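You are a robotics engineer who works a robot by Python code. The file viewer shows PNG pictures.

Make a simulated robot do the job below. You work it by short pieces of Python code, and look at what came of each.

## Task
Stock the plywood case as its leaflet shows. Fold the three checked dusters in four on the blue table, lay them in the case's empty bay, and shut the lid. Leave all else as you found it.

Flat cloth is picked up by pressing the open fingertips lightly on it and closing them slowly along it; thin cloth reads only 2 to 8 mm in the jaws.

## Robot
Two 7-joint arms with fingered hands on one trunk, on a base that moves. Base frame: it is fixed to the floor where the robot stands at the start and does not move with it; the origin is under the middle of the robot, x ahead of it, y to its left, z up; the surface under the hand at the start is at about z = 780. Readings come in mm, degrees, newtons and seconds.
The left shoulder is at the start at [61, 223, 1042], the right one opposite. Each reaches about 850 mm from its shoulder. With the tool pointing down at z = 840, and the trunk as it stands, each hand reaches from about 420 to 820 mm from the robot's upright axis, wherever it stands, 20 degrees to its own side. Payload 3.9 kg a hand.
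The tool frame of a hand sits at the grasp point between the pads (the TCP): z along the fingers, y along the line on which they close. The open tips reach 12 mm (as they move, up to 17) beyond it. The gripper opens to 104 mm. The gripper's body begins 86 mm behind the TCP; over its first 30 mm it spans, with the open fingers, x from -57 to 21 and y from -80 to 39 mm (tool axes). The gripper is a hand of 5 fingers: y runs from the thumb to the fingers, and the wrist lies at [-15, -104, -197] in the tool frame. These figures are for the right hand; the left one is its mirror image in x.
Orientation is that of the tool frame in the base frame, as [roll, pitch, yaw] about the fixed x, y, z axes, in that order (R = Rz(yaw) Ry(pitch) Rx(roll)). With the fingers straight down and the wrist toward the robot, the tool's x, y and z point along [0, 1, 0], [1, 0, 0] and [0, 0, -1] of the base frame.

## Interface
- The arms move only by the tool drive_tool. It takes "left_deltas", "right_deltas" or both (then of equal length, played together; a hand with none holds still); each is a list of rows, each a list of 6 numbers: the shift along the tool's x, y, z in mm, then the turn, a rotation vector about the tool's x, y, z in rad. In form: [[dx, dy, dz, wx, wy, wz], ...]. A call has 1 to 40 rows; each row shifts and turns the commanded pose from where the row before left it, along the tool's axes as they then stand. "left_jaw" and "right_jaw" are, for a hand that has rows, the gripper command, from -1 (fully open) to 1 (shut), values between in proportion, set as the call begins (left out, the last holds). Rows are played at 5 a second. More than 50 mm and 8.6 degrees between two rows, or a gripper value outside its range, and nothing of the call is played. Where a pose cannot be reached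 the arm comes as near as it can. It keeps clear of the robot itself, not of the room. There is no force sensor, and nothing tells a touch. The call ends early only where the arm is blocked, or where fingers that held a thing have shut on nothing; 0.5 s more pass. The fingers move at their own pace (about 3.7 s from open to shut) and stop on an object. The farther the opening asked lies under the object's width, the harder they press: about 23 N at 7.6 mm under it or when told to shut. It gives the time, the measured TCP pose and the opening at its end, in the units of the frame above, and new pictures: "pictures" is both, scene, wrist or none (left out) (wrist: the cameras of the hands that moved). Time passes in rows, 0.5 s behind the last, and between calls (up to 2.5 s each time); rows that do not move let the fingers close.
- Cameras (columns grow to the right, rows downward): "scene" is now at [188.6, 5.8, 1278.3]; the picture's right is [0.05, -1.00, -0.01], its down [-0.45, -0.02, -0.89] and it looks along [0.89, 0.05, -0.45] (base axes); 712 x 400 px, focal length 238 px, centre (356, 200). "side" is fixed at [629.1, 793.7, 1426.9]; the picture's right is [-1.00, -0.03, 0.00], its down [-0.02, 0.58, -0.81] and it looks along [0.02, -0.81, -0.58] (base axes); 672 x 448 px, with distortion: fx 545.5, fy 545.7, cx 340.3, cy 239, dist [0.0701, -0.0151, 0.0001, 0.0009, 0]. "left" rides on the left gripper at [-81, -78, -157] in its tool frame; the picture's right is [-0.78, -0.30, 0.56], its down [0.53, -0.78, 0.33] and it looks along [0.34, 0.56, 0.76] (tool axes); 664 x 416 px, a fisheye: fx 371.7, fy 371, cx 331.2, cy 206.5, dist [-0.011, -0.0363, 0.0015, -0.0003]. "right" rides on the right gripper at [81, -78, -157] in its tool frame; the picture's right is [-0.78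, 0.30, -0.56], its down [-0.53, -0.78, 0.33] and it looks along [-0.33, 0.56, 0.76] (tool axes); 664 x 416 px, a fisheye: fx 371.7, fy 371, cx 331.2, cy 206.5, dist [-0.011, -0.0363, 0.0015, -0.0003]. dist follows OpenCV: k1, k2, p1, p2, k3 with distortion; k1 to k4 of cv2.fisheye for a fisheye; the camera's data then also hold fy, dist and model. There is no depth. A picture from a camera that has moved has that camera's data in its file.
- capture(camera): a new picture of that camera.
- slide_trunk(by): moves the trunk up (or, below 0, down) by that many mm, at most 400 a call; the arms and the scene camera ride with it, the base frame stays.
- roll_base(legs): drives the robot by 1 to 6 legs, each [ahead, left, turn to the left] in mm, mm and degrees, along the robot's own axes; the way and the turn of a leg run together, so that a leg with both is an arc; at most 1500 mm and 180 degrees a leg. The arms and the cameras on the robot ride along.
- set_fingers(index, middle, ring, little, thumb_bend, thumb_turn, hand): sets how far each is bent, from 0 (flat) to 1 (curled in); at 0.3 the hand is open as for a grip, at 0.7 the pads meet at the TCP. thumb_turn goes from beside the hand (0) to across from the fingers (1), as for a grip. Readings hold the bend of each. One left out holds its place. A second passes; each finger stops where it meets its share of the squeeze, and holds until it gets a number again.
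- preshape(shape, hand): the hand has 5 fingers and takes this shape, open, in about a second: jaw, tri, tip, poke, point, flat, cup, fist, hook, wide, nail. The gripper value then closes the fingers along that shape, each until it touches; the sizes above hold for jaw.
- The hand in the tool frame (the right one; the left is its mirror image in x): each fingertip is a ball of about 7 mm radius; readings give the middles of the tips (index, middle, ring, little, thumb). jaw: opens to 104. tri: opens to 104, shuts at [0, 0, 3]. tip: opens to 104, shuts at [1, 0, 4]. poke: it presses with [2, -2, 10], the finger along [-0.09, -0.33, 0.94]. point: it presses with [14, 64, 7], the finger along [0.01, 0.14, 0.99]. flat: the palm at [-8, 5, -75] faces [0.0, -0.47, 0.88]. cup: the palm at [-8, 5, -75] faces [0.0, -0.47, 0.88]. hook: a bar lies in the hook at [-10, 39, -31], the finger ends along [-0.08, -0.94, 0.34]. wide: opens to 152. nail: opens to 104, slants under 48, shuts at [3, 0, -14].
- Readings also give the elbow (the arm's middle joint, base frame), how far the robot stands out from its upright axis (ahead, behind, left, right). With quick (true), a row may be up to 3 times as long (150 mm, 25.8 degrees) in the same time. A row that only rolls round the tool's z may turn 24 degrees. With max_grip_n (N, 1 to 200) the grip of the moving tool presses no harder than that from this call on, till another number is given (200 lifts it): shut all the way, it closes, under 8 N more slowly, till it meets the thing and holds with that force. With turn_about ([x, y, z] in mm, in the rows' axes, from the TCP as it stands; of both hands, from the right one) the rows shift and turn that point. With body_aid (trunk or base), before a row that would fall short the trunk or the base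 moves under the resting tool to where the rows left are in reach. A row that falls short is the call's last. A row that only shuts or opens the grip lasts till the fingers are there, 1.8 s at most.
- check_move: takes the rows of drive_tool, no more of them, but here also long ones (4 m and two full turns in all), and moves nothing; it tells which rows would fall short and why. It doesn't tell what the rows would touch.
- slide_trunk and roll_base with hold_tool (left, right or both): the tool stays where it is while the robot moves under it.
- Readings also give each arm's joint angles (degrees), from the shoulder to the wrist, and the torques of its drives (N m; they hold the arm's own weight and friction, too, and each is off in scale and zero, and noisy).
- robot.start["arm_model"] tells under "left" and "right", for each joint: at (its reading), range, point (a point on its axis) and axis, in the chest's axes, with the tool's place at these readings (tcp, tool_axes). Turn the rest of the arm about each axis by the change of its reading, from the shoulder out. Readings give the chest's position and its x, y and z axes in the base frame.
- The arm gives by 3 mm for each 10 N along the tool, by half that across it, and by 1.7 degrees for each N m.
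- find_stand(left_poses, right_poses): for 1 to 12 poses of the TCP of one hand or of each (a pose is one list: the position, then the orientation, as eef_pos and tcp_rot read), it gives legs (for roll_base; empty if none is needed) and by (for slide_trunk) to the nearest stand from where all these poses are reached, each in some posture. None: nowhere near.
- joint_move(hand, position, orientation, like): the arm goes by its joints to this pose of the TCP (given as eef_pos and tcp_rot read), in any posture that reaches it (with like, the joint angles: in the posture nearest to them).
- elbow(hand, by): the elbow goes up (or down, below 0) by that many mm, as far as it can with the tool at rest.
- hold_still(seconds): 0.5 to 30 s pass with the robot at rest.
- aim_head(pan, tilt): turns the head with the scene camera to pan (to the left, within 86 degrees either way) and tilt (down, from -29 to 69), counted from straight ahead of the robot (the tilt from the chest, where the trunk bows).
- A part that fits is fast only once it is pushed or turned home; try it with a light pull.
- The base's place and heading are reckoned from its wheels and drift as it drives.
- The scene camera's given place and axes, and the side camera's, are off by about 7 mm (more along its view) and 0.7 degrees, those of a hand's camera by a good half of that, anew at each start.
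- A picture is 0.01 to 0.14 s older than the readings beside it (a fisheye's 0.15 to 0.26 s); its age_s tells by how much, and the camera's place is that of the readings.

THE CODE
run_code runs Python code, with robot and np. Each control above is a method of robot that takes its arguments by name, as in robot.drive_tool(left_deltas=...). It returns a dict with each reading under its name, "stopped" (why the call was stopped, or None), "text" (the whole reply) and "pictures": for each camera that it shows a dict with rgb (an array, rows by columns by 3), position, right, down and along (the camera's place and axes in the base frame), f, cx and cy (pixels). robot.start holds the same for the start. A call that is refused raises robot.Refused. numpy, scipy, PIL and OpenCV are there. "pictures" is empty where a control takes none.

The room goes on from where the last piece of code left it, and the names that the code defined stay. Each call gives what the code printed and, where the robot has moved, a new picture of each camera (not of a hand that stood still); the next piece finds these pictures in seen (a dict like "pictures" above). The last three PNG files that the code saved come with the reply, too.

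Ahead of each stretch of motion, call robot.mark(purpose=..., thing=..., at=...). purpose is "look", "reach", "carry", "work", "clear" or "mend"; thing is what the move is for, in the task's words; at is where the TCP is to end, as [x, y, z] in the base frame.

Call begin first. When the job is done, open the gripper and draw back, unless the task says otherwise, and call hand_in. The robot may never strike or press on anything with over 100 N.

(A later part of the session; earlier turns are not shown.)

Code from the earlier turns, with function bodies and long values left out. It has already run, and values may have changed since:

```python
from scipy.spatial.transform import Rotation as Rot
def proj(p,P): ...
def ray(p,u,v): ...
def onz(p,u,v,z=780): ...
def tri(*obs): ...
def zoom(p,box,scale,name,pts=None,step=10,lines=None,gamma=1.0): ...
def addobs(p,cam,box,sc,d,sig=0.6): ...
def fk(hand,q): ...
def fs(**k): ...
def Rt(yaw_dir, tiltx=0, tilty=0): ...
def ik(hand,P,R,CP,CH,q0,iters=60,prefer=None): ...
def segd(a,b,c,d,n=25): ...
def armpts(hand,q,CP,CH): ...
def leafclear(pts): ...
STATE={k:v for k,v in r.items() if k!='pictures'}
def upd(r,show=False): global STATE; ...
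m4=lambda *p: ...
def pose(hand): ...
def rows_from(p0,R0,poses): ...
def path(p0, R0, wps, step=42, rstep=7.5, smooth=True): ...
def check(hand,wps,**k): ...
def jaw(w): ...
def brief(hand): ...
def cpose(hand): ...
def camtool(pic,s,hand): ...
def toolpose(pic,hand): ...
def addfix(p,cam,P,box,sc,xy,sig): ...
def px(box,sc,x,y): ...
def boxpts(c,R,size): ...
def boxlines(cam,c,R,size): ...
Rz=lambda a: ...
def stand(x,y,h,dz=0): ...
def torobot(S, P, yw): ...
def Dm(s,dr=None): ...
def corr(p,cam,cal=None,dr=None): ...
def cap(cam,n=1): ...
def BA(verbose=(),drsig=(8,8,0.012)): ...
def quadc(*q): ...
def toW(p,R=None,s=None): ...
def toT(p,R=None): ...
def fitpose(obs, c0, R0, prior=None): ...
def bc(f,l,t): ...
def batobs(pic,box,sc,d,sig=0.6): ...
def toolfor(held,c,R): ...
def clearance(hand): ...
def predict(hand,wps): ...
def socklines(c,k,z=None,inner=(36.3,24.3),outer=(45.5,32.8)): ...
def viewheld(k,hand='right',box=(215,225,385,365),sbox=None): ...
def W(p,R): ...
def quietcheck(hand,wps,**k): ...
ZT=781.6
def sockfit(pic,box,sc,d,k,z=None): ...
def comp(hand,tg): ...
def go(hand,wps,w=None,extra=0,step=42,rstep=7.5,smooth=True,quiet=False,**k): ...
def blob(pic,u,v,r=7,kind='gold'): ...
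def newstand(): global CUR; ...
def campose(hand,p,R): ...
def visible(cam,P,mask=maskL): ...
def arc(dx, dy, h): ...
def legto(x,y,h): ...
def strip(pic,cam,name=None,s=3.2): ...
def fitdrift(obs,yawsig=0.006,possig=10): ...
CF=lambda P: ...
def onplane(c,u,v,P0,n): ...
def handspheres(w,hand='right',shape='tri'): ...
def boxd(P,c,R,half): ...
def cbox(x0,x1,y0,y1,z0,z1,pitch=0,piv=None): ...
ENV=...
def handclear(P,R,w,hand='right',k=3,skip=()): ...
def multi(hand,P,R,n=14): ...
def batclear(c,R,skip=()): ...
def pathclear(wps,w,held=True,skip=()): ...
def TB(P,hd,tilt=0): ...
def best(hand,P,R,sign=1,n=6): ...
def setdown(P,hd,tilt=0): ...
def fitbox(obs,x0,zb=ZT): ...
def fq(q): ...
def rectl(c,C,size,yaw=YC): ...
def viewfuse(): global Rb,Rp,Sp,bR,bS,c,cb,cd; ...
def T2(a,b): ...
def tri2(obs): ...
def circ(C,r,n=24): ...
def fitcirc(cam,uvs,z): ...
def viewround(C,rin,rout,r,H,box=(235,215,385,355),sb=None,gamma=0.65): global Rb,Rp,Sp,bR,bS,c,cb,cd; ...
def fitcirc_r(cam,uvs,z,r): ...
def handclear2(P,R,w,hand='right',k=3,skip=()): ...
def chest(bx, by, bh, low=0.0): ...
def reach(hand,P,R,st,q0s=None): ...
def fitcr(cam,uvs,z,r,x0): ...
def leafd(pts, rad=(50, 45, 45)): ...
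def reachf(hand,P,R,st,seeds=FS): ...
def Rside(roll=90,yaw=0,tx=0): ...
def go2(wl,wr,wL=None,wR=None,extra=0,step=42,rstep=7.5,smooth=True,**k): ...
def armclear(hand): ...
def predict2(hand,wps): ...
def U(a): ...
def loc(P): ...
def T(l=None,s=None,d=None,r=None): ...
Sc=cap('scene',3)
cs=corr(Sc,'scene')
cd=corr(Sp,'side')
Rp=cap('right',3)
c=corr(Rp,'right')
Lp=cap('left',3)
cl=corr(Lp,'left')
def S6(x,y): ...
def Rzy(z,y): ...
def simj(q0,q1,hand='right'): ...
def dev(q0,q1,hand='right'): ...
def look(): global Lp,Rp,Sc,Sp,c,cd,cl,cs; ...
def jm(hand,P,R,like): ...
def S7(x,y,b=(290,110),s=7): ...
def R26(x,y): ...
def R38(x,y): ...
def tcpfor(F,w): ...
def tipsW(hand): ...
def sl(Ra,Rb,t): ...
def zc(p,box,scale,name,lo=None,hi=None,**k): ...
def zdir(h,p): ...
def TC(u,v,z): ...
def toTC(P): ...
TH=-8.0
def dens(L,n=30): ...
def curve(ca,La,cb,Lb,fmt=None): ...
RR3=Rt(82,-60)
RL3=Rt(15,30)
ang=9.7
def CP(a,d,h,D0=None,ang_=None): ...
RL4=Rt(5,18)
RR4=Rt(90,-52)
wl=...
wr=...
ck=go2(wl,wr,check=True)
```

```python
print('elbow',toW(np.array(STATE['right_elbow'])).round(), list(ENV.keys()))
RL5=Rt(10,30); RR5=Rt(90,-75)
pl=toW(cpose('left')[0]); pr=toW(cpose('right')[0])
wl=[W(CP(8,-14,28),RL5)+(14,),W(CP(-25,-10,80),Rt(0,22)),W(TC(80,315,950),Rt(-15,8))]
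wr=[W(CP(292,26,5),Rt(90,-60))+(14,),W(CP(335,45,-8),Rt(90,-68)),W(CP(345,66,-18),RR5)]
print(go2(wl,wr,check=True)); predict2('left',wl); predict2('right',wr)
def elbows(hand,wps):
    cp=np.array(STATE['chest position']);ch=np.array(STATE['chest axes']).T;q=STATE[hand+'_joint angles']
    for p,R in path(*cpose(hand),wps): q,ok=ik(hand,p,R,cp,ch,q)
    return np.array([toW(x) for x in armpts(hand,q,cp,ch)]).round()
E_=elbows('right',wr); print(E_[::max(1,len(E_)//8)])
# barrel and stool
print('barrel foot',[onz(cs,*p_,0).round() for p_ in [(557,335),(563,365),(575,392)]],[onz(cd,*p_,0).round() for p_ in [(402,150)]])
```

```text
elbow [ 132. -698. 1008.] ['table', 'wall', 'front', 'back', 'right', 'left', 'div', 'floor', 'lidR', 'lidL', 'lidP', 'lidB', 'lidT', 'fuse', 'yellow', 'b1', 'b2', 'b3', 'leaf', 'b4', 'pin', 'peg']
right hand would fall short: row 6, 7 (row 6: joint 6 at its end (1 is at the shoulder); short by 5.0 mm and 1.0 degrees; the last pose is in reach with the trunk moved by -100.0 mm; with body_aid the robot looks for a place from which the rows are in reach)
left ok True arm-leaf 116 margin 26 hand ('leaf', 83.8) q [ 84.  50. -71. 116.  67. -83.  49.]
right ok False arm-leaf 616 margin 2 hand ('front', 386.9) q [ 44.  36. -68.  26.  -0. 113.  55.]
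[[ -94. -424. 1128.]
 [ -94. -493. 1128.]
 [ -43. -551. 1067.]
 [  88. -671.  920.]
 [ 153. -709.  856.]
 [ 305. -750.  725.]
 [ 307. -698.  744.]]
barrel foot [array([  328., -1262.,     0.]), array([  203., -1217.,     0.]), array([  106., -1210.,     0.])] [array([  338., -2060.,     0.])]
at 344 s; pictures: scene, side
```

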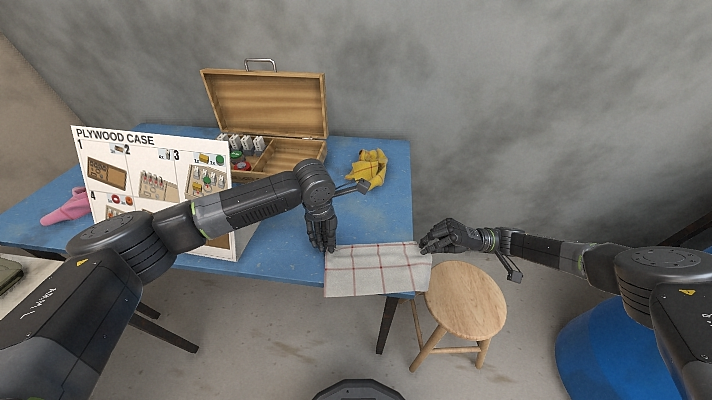

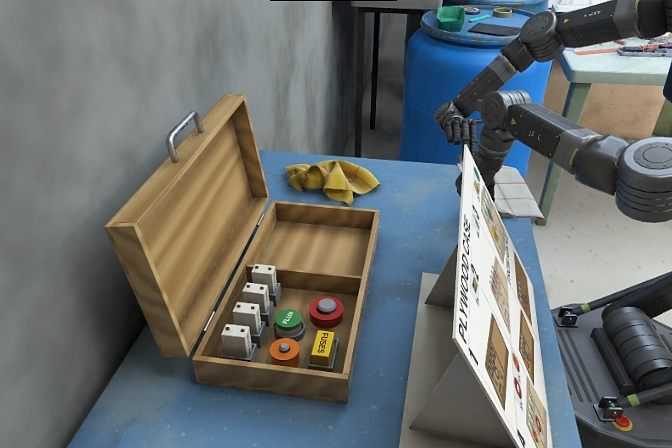

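```python
def about(R,axis,deg): return Rot.from_rotvec(np.radians(deg)*np.array(axis)).as_matrix()@R
EU=U(TH+ang)
for yw,tx in [(70,-72),(76,-72),(65,-75),(80,-65)]:
    RR5=Rt(yw,tx)
    wr=[W(CP(292,26,5),Rt(88,-60)),W(CP(325,50,-8),sl(Rt(90,-60),RR5,0.6)),W(TC(80,-75,760),RR5),W(TC(80,3,760),RR5),W(TC(80,-22,790),RR5)]
    print(yw,tx,quietcheck('right',wr)); predict2('right',wr)
    for fin in (105,120):
        w2=wr+[W(CP(190,67,80),about(RR5,EU,-40)),W(CP(125,67,108),about(RR5,EU,-70)),W(CP(30,67,18),about(RR5,EU,-fin))]
        print('   ',fin,quietcheck('right',w2,step=100,rstep=15)); predict2('right',w2)
print(about(Rt(90,-75),U(0),-75)[:,2])
```

```text
70 -72 every row is in reach
right ok True arm-leaf 586 margin 25 hand ('front', 390.0) q [  54.   53. -104.   76.   37.   75.   22.]
    105 every row is in reach
right ok True arm-leaf 224 margin 2 hand ('leaf', 173.6) q [ 125.  -21. -143.   98.   90.  -28.   19.]
    120 every row is in reach
right ok True arm-leaf 189 margin 2 hand ('leaf', 156.5) q [ 114.  -21. -134.   88.   94.  -54.    4.]
76 -72 every row is in reach
right ok True arm-leaf 590 margin 22 hand ('front', 391.1) q [  57.   50. -106.   70.   33.   80.   28.]
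    105 every row is in reach
right ok True arm-leaf 215 margin 2 hand ('leaf', 170.9) q [ 115.  -10. -133.   94.   93.  -41.    6.]
    120 right hand would fall short: row 11 (row 11: the arm would meet the robot's body; short by 4.0 mm and 1.0 degrees; the last pose is in reach with the trunk moved by -50.0
right ok True arm-leaf 178 margin 2 hand ('leaf', 154.3) q [ 114.  -21. -135.   83.  104.  -54.   -3.]
65 -75 every row is in reach
right ok True arm-leaf 583 margin 26 hand ('front', 391.3) q [  51.   53. -102.   77.   41.   76.   17.]
    105 every row is in reach
right ok True arm-leaf 239 margin 16 hand ('leaf', 180.3) q [ 112.   -7. -130.  103.   65.  -46.   24.]
    120 every row is in reach
right ok True arm-leaf 205 margin 5 hand ('leaf', 162.2) q [ 114.  -18. -133.   93.   83.  -54.   11.]
80 -65 every row is in reach
right ok True arm-leaf 589 margin 25 hand ('front', 387.5) q [  62.   52. -109.   73.   28.   75.   32.]
    105 right hand would fall short: row 10 (row 10: the arm would meet the robot's body; short by 10.0 mm and 3.0 degrees; the last pose is in reach with the trunk moved by 50.0
right ok False arm-leaf 190 margin 2 hand ('leaf', 161.6) q [ 120.  -21. -142.   85.  -61.   40.  170.]
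    120 right hand would fall short: row 11 (row 11: the arm would meet the robot's body; short by 36.0 mm and 14.0 degrees; the last pose is in reach with the trunk moved by 50.
right ok False arm-leaf 151 margin 2 hand ('leaf', 147.8) q [ 105.  -21. -130.   72.  -77.   70.  170.]
[ 1.18291797e-16  9.49863065e-17 -1.00000000e+00]
at 344 s; pictures: scene, side
```

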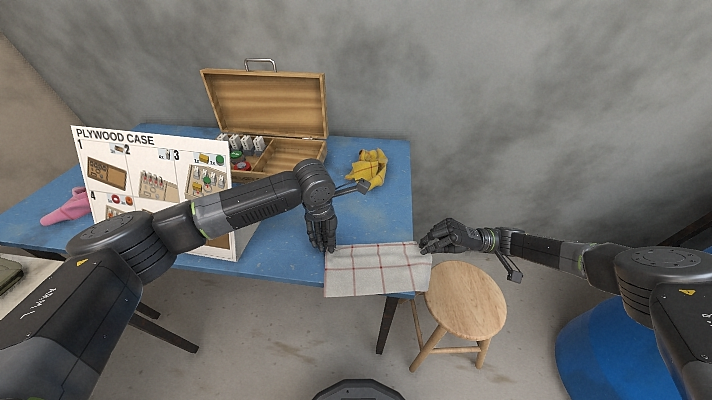

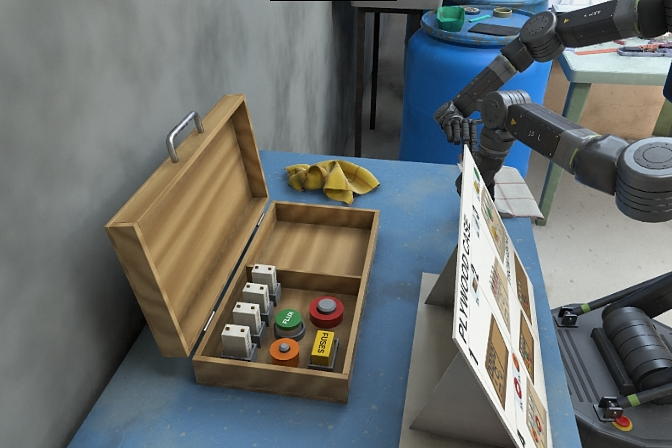

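```python
RR5=Rt(65,-75)
robot.mark(purpose="clear",thing="white duster: let go after the first fold",at=list(wl[-1][0].round()))
r=go2([W(CP(18,13,18),RL5)],[W(CP(260,25,7),Rt(90,-60))],wL=16,wR=18,extra=1)
wl=[W(CP(10,-14,26),RL5)+(14,),W(CP(-25,-10,80),Rt(0,22)),W(TC(80,315,950),Rt(-15,8))]
wr=[W(CP(292,26,5),Rt(88,-60))+(14,),W(CP(328,50,-8),sl(Rt(90,-60),RR5,0.6)),W(TC(72,-85,762),RR5)]
print(go2(wl,wr,check=True))
robot.mark(purpose="reach",thing="overhanging end of the white duster",at=list(wr[-1][0].round()))
r=go2(wl,wr,wR=50,extra=3,step=36)
look()
zc(Rp,(150,130,430,400),3.5,'c.png',step=20)
zc(Sc,(310,220,460,315),7,'b.png',step=10)
```

```text
left t 344.5 W [ 341.9 -203.6  801.7] w 16.8 rows 2 err [-1.1  1.7  0.1] [ 0.  -0.3  0.2] q [ 74  25 -79  90  65 -89  73]
right t 344.5 W [ 337.3 -447.   791.2] w 16.4 rows 2 err [-0.9  0.5  0.6] [0.2 0.2 0.2] q [  68   42 -112   54   21   86   45]
every row is in reach
left t 347.0 W [339.7 -99.2 949.9] w 17.6 rows 11 err [-1.5  1.9 -0.1] [-0.1  0.1 -0.1] q [ 82  50 -69 117  66 -85  49]
right t 347.0 W [ 277.  -495.9  762.8] w 47.2 rows 11 err [-0.7  0.2  0.8] [0.1 0.3 0.1] q [  48   54 -104   67   40   87   21]
at 347 s; pictures: scene, right, left, side, c.png, b.png
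```

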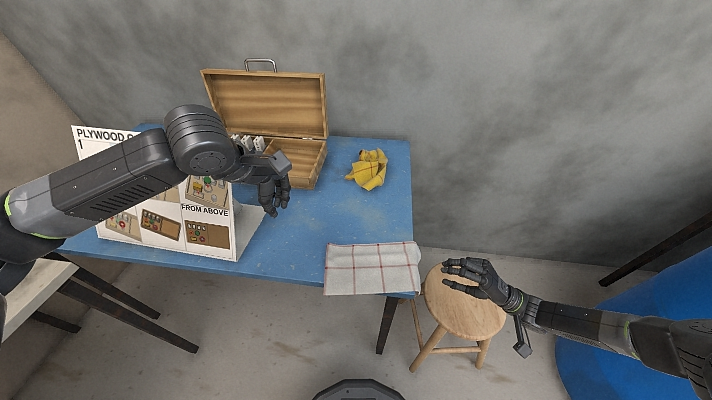

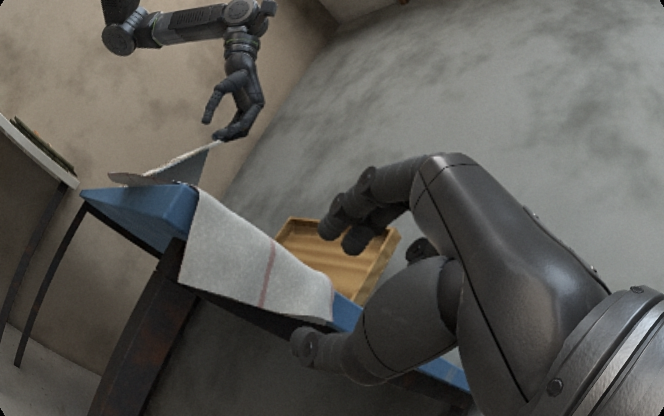

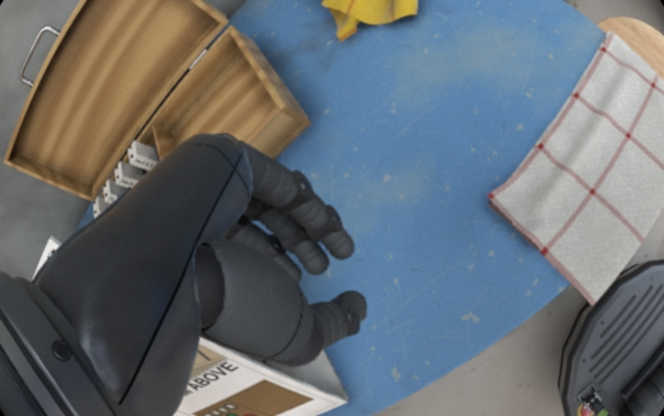

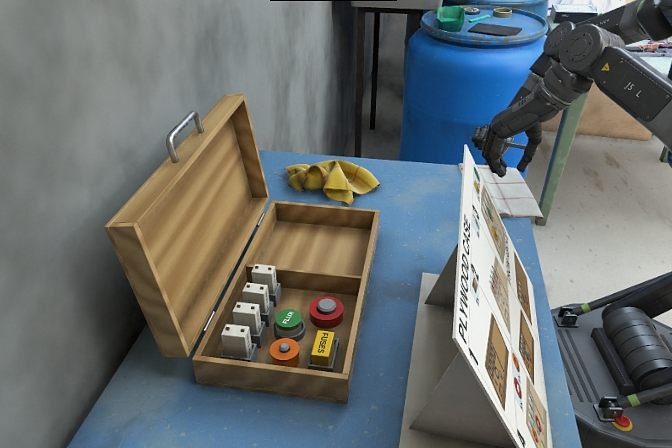

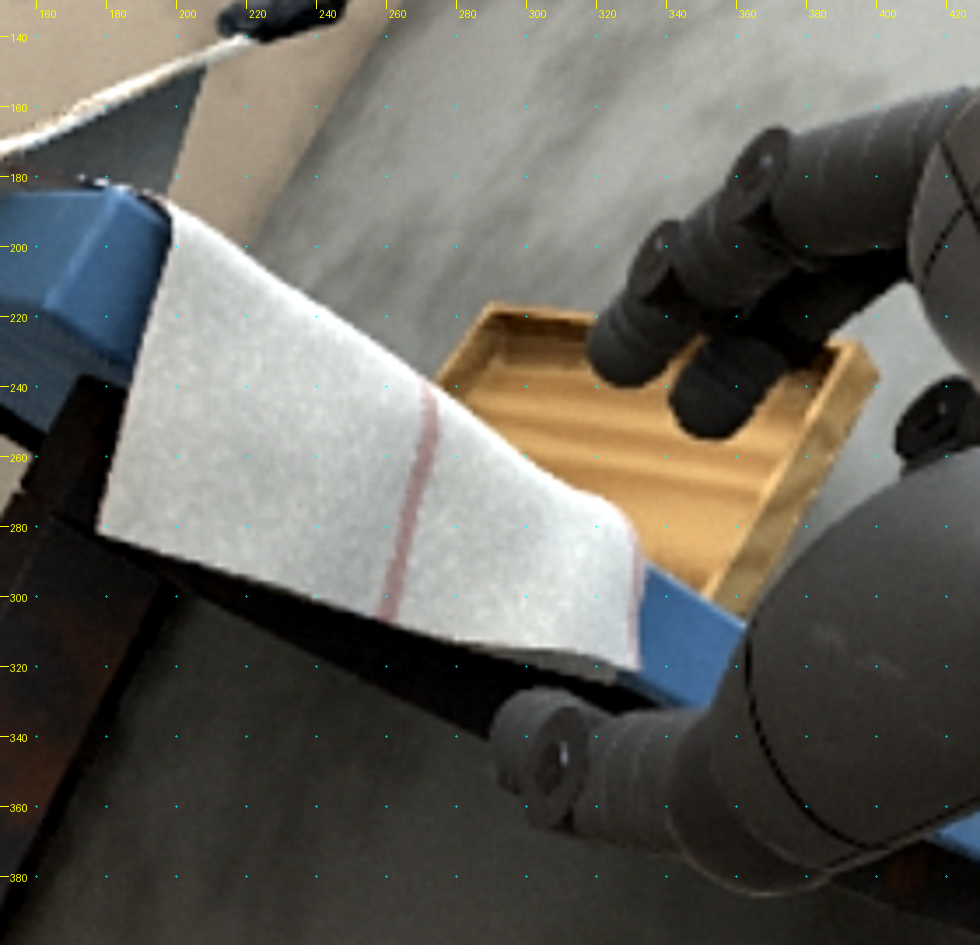

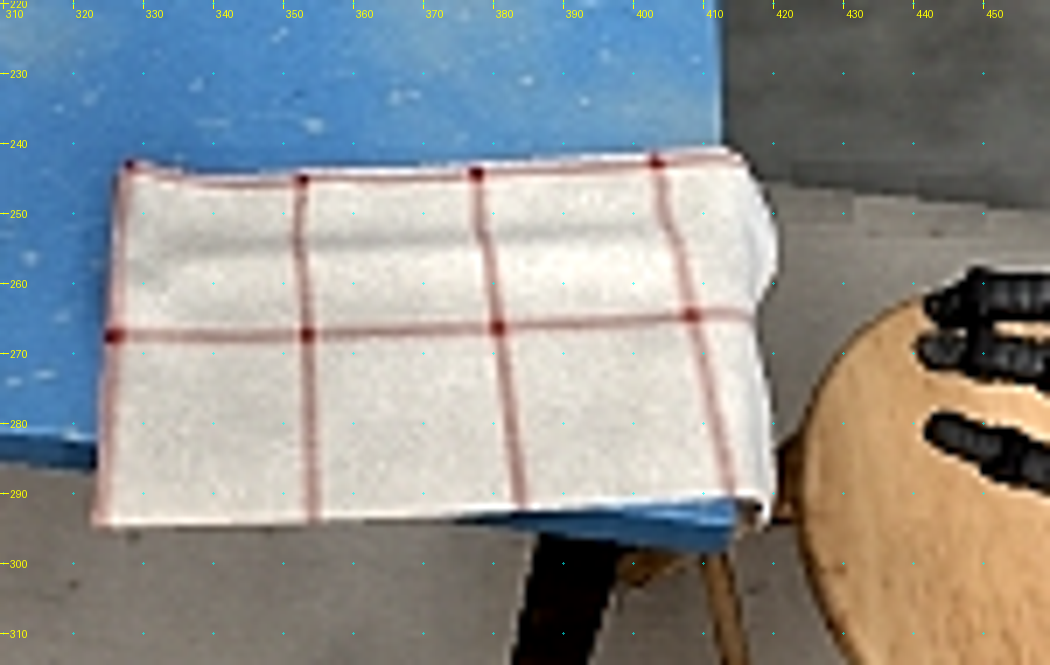

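```python
G={'near':[(c,178,281),(cs,419,294.5)],'line':[(c,260,306.5),(cs,417,281)],'far':[(c,332,320),(cs,419,262)],'corner top':[(c,183,184),(cs,414.4,294.5)]}
for k,v in G.items():
    P,e=tri(*v); print(k,toTC(P).round(1),np.abs(e).max())
for vv in (-10,-15,-20,-25):
    print(vv,[toTC(onplane(c,*p_,TC(0,vv,0),U(TH+90))).round(0) for p_ in [(178,281),(260,306.5),(332,320),(320,324)]])
print('table',[toTC(onplane(c,*p_,TC(0,0,0),U(TH+90))).round(0) for p_ in [(183,184),(163,218),(187,234),(334,290),(327,323),(350,333)]])
for vv in (15,25,35): print('apron',vv,[toTC(onplane(c,*p_,TC(0,vv,0),U(TH+90))).round(0) for p_ in [(172,237),(200,298),(290,340)]])
print(STATE['right_fingertips'],[toTC(t).round(1) for t in tipsW('right')])
for k,p_ in {'A':(328.2,243),'l1':(326,267.4),'crease L':(323,294.5),'e1':(352.8,245),'e2':(377.7,244.3),'e3':(403.3,242.8),'21':(380.7,266.3),'31':(408.4,264.5),'c1':(354.3,294),'c3':(414,290.5)}.items(): print(k,toTC(onz(cs,*p_,ZT+4)).round(1))
```

```text
near [ 24.9 -21.4 725.8] 1.6
line [ 69.8 -24.1 731.5] 17.8
far [120.9 -33.  744.6] 20.6
corner top [ 1.500e+00 -7.000e-01  7.786e+02] 0.2
-10 [array([ 29., -10., 725.]), array([ 92., -10., 737.]), array([163., -10., 755.]), array([152., -10., 747.])]
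-15 [array([ 27., -15., 725.]), array([ 89., -15., 737.]), array([158., -15., 755.]), array([147., -15., 747.])]
-20 [array([ 24., -20., 725.]), array([ 85., -20., 737.]), array([153., -20., 754.]), array([143., -20., 747.])]
-25 [array([ 22., -25., 726.]), array([ 82., -25., 737.]), array([147., -25., 753.]), array([138., -25., 746.])]
table [array([  2.,   0., 779.]), array([  3.,   0., 754.]), array([ 22.,   0., 754.]), array([159.,   0., 780.]), array([169.,   0., 752.]), array([202.,  -0., 754.])]
apron 15 [array([ 19.,  15., 748.]), array([ 60.,  15., 721.]), array([153.,  15., 724.])]
apron 25 [array([ 22.,  25., 749.]), array([ 65.,  25., 721.]), array([162.,  25., 724.])]
apron 35 [array([ 26.,  35., 749.]), array([ 70.,  35., 720.]), array([171.,  35., 723.])]
[[8.9, 32.6, 3.7], [-8.9, 32.5, 4.3], [-24.5, -6.4, -55.1], [-35.9, -8.2, -61.2], [-0.2, -33.0, 2.8]] [array([ 66.3, -70.9, 793.3]), array([ 83.5, -75.4, 793. ]), array([  79. , -144.5,  770.9]), array([  88.1, -153.9,  770.7]), array([ 69.7, -90.6, 730.2])]
A [110.  227.7 785.6]
l1 [ 38.3 217.6 785.6]
crease L [-29.4 209.4 785.6]
e1 [112.3 160.5 785.6]
e2 [123.2  94.1 785.6]
e3 [136.9  25.7 785.6]
21 [ 59.2  81.9 785.6]
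31 [ 73.3  13.  785.6]
c1 [-18.7 137.8 785.6]
c3 [  7.6   1.2 785.6]
at 347 s; pictures: none, as the robot has not moved
```

```python
wr=[W(TC(83,-35,761),RR5),W(TC(87,9,761),RR5)+(15,),W(TC(87,9,762),RR5)+(1,),W(TC(88,-2,774),RR5)+(16,),W(TC(88,-13,788),RR5)+(17,)]
print(quietcheck('right',wr))
robot.mark(purpose="reach",thing="overhanging end of the white duster",at=list(wr[-1][0].round()))
r=go('right',wr,w=57,extra=2,step=22,smooth=False)
look()
print([toTC(t).round(1) for t in tipsW('right')])
zc(Rp,(150,130,430,400),3.5,'c.png',step=20)
zc(Sc,(310,220,460,315),7,'b.png',step=10)
```

```text
every row is in reach
right t 350.0 W [ 302.8 -426.5  788.7] [105.1, -0.2, 152.9] w 56.4 rows 11 err [-0.7  0.6  0.7] [0.1 0.3 0.1] q [  52   51 -103   76   42   75   17]
[array([ 82.2,   2.4, 822.1]), array([ 99.3,  -2.4, 822.4]), array([ 94.9, -72.2, 796.8]), array([104. , -81.6, 796.6]), array([ 85.3, -19.6, 751.8])]
at 350 s; pictures: scene, right, side, c.png, b.png
```

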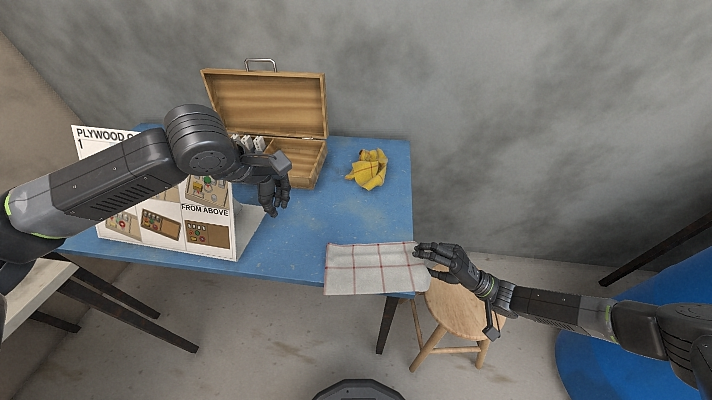

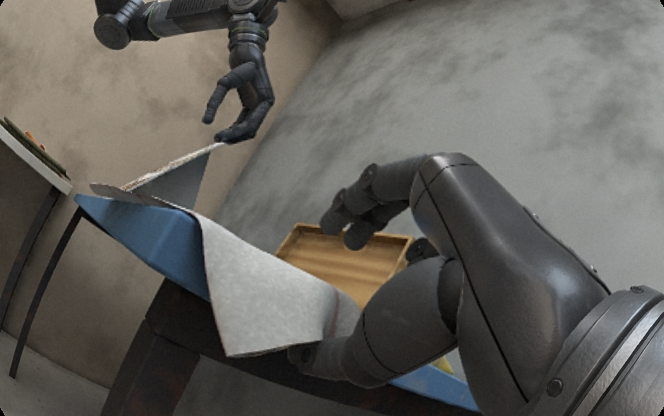

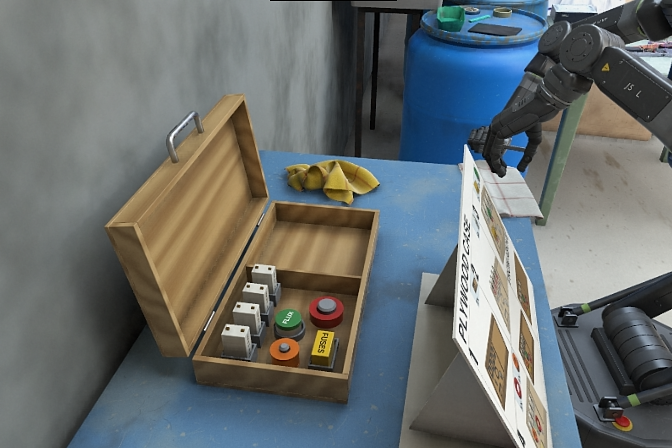

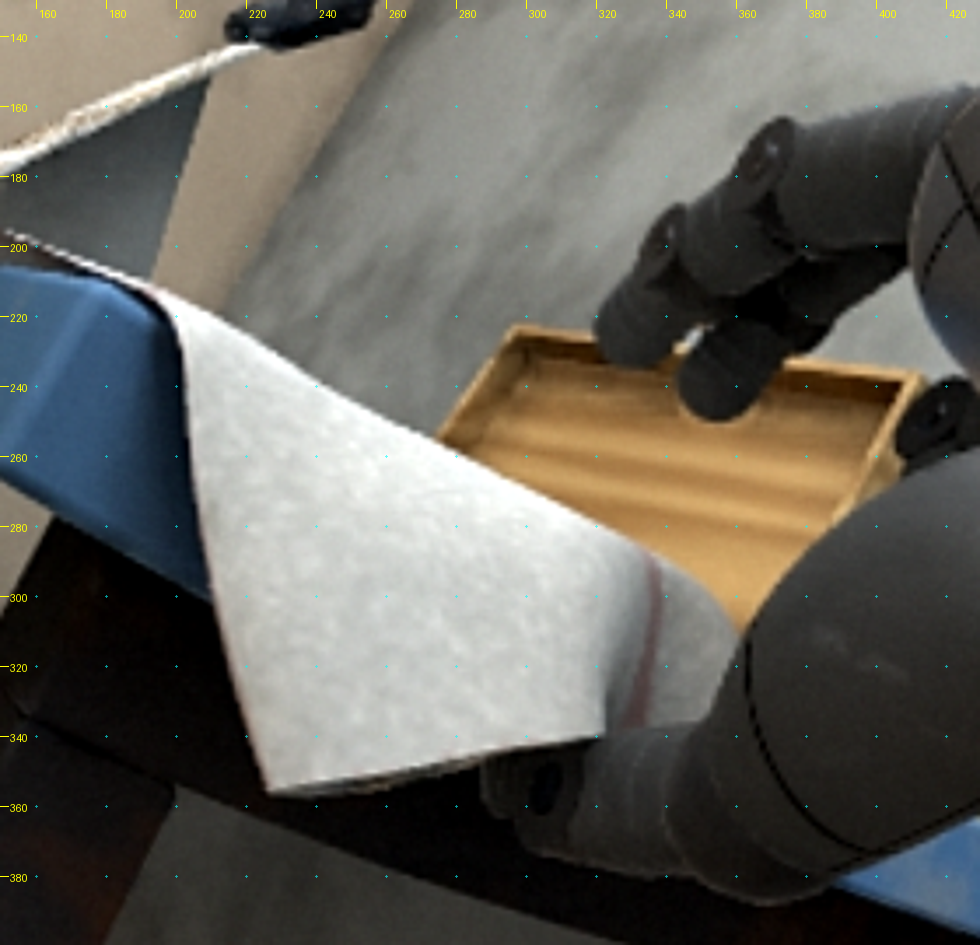

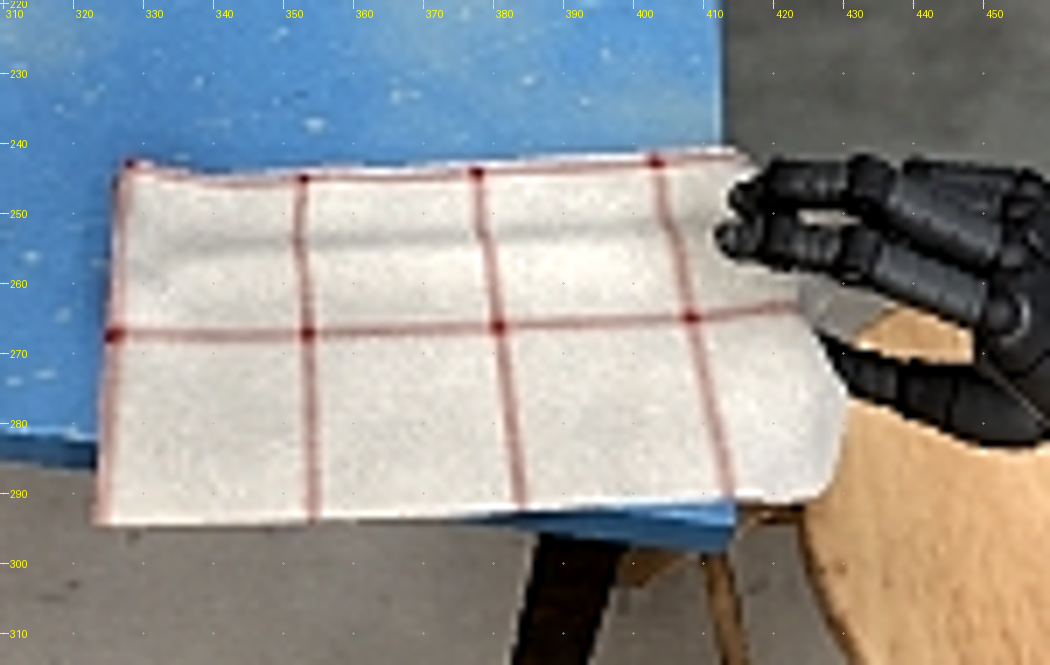

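```python
wr=[W(TC(87,-23,792),RR5),W(TC(86,-32,793),RR5)]
r=go('right',wr,w=0,extra=5,step=4,max_grip_n=16)
look()
print(STATE['right_fingertips'],[toTC(t).round(1) for t in tipsW('right')])
zc(Rp,(150,130,430,400),3.5,'c.png',step=20)
zc(Sc,(310,220,460,315),7,'b.png',step=10)
```

```text
right t 352.5 W [ 298.  -445.9  793.5] [105.1, -0.2, 153.0] w 0.0 rows 10 err [-0.9 -0.3  0.5] [0.1 0.4 0.1] q [  52   54 -103   76   41   77   19]
[[9.3, 1.2, 3.7], [-8.1, 5.8, 4.3], [-25.0, -7.0, -56.6], [-35.9, -8.2, -61.2], [-0.7, -8.9, 3.4]] [array([ 77.3, -26.1, 793.7]), array([ 94.5, -29.4, 798. ]), array([ 93. , -93.7, 801.4]), array([ 102.1, -101.4,  801.4]), array([ 86.1, -31.7, 784. ])]
at 353 s; pictures: scene, right, side, c.png, b.png
```

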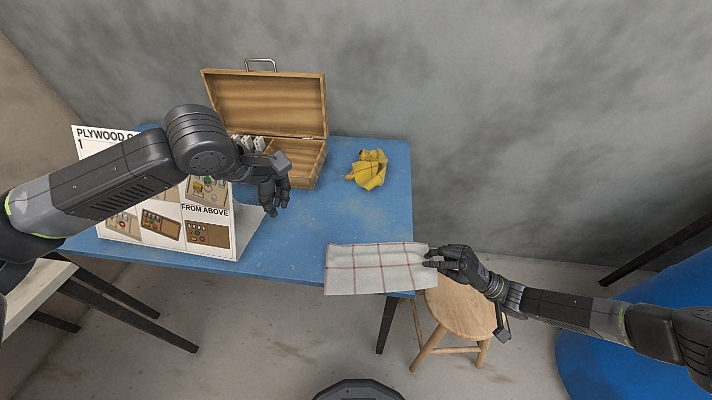

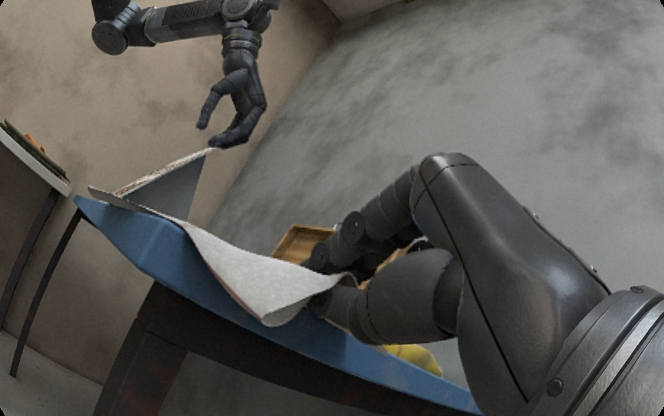

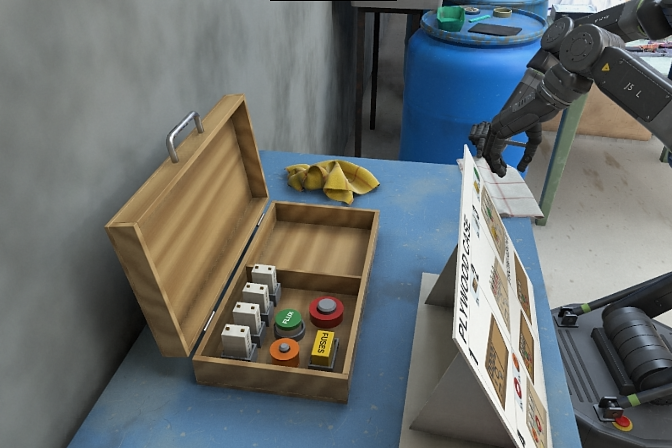

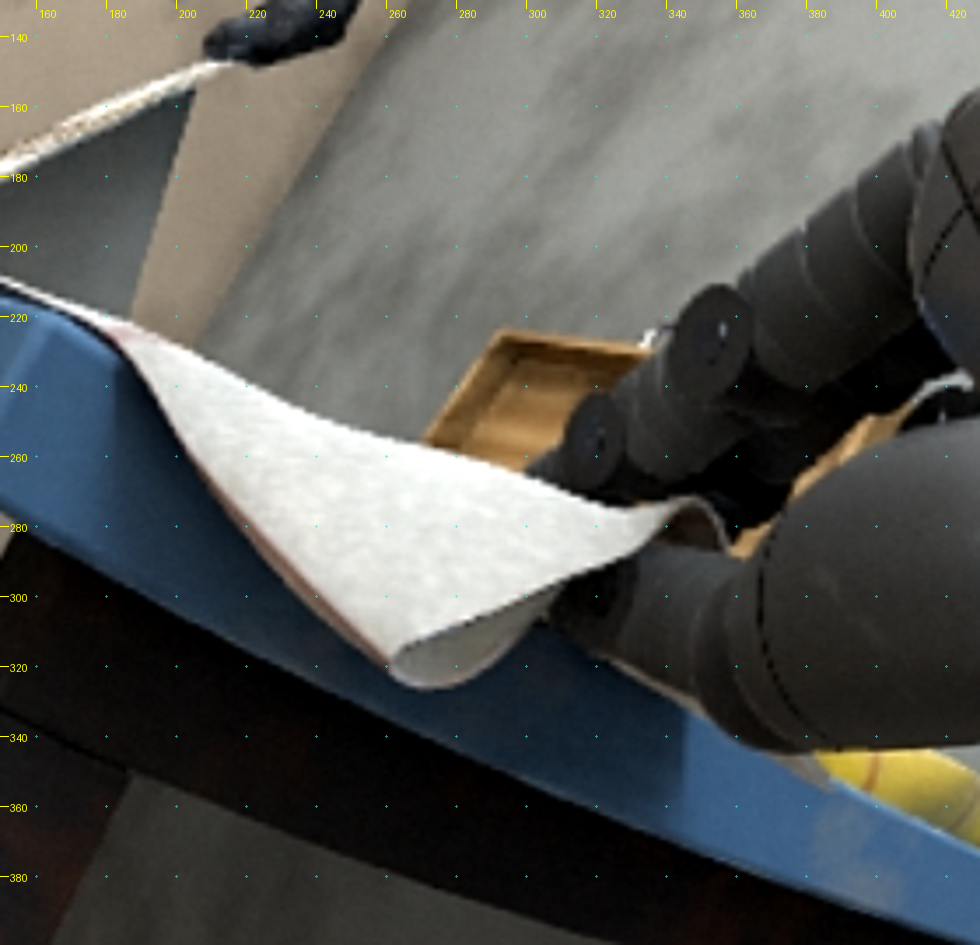

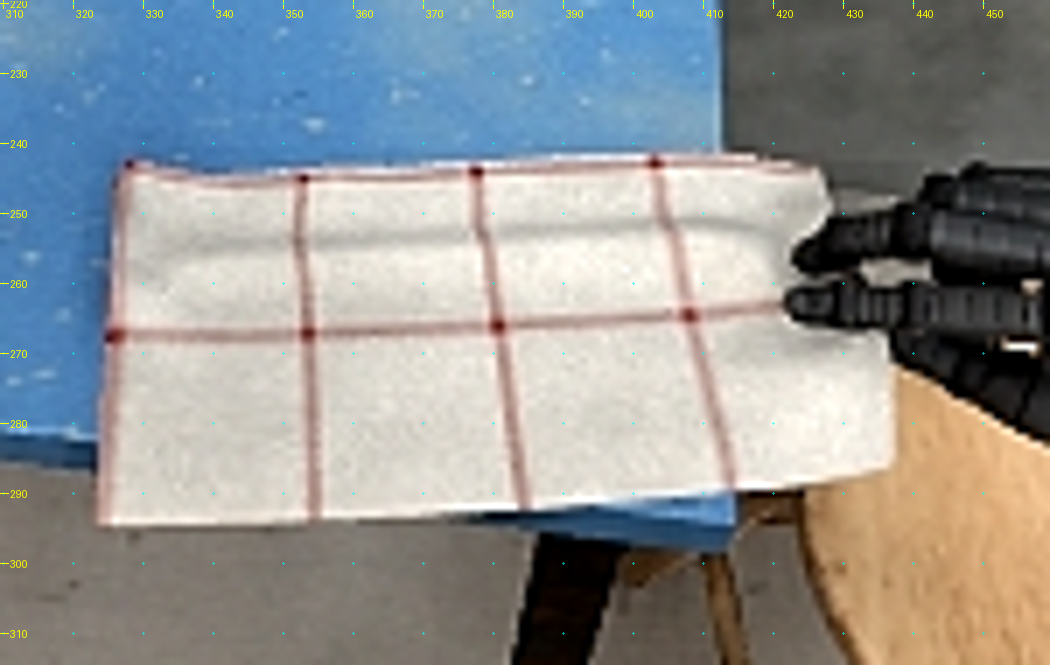

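```python
Rp=cap('right',6); c=corr(Rp,'right')
zoom(Rp,(250,250,400,370),7,'c.png',step=10,gamma=0.55,pts=proj(c,tipsW('right')))
zoom(Lp,(520,0,664,200),5,'a.png',step=10,gamma=0.8)
```

```text
at 353 s; pictures: c.png, a.png
```

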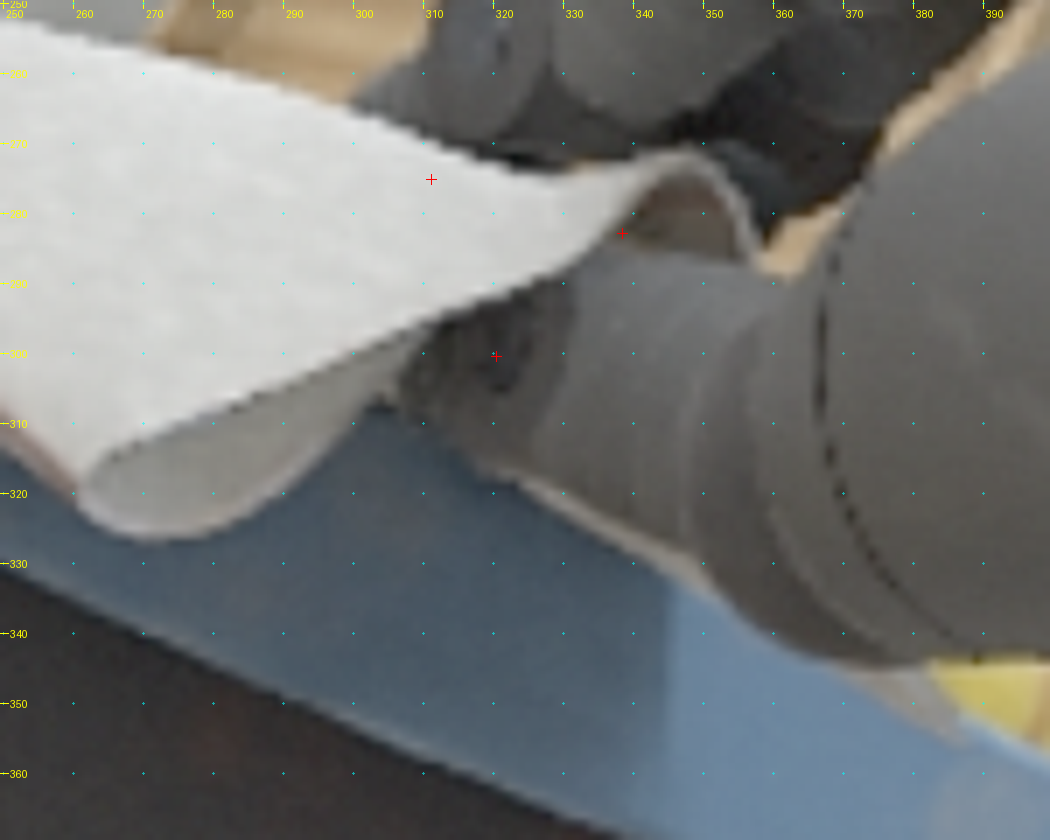

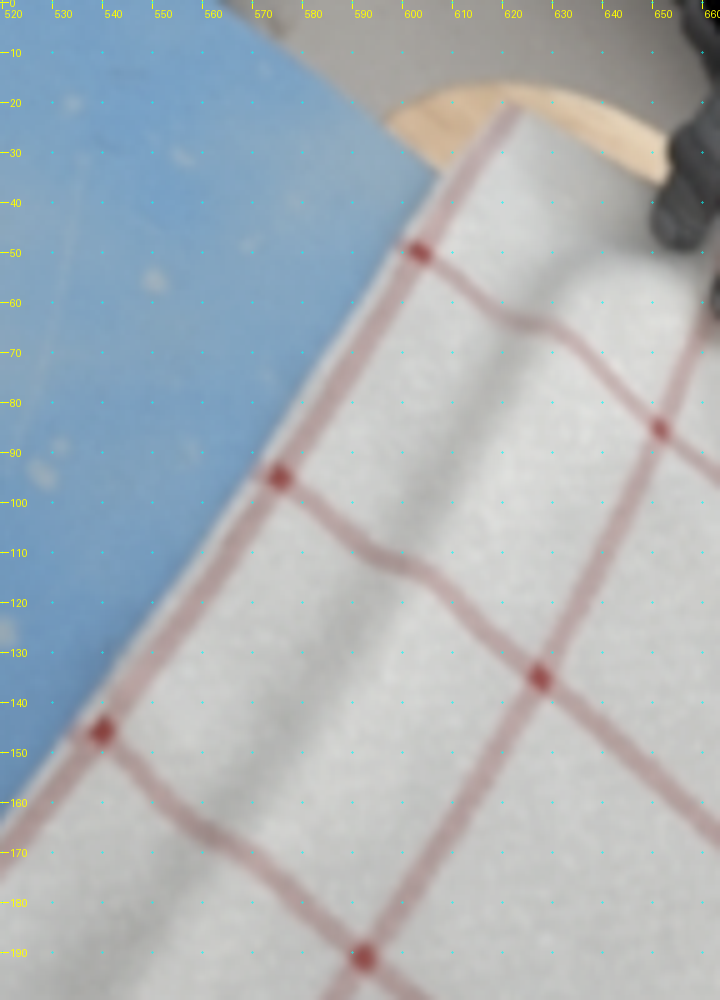

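```python
ang=10.2; EU=U(TH+ang)
def FP(a,h,d=65): return CP(a,d,h+2.4)
wr=[W(FP(203,62),about(RR5,EU,-42)),W(FP(140,108),about(RR5,EU,-70)),W(FP(118,101),about(RR5,EU,-78)),W(FP(75,58),about(RR5,EU,-97)),W(FP(31,16),about(RR5,EU,-114))]
RPk=Rt(5,0)
wl=[W((300,-45,965),Rt(-8,5)),W((255,25,980),Rt(0,2)),W((240,50,985),RPk),W((235,60,985),RPk),W((235,60,985),RPk)]
print(go2(wl,wr,check=True)); predict2('left',wl); predict2('right',wr)
print(about(RR5,EU,-114).round(2))
```

```text
every row is in reach
left ok True arm-leaf 159 margin 5 hand ('leaf', 78.5) q [ 80.  90. -62. 139.  70. -77.  56.]
right ok True arm-leaf 220 margin 2 hand ('leaf', 170.1) q [ 121.  -21. -139.   98.   82.  -39.   19.]
[[-0.88  0.09  0.46]
 [-0.22  0.79 -0.57]
 [-0.42 -0.6  -0.68]]
at 353 s; pictures: scene, side
```

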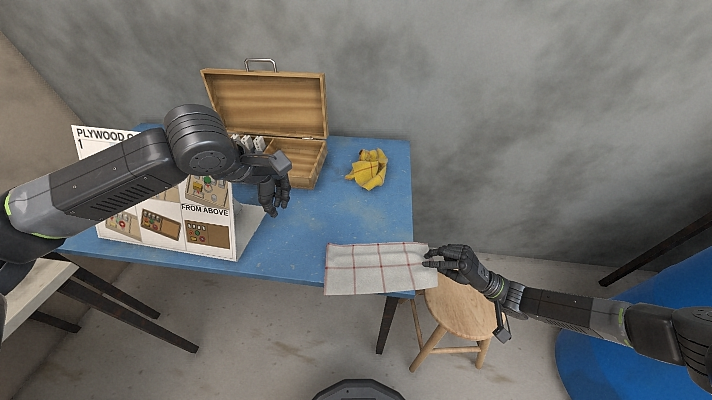

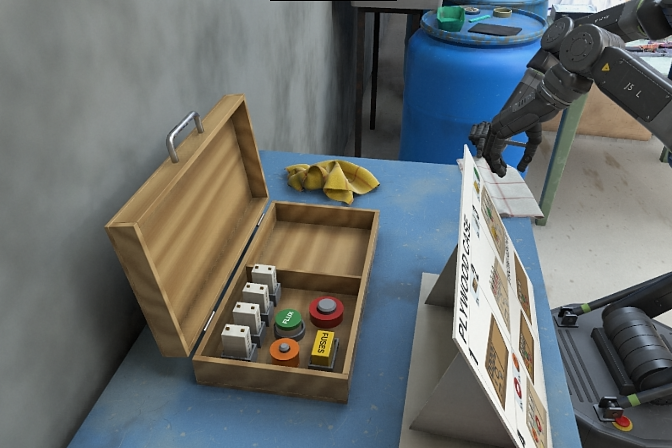

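```python
wr=[W(FP(203,62),about(RR5,EU,-42)),W(FP(140,108),about(RR5,EU,-70)),W(FP(118,101),about(RR5,EU,-78)),W(FP(85,68),about(RR5,EU,-93))]
wl=[W((305,-50,955),Rt(-8,5)),W((262,35,955),Rt(0,2)),W((250,65,955),RPk),W((248,72,955),RPk)]
print(go2(wl,wr,check=True)); predict2('left',wl)
robot.mark(purpose="work",thing="white duster: second fold",at=list(wr[-1][0].round()))
r=go2(wl,wr,extra=2,step=24,rstep=6.5)
look()
zc(Rp,(150,130,480,416),3,'c.png',step=20)
zc(Sc,(300,200,450,315),7,'b.png',step=10)
```

```text
every row is in reach
left ok True arm-leaf 156 margin 7 hand ('leaf', 74.9) q [ 75.  91. -65. 137.  65. -71.  55.]
left t 357.3 W [245.9  72.9 953.8] w 17.6 rows 17 err [-2.1  1.  -1.2] [ 0.  -0.3  0.1] q [ 74  92 -64 138  65 -70  56]
right t 357.3 W [ 293.8 -274.8  854.9] w 0.0 rows 17 err [-0.  -0.5  0.9] [ 0.1 -0.1 -0.1] q [ 119   13 -130  119   54  -38   29]
at 358 s; pictures: scene, right, left, side, c.png, b.png
```

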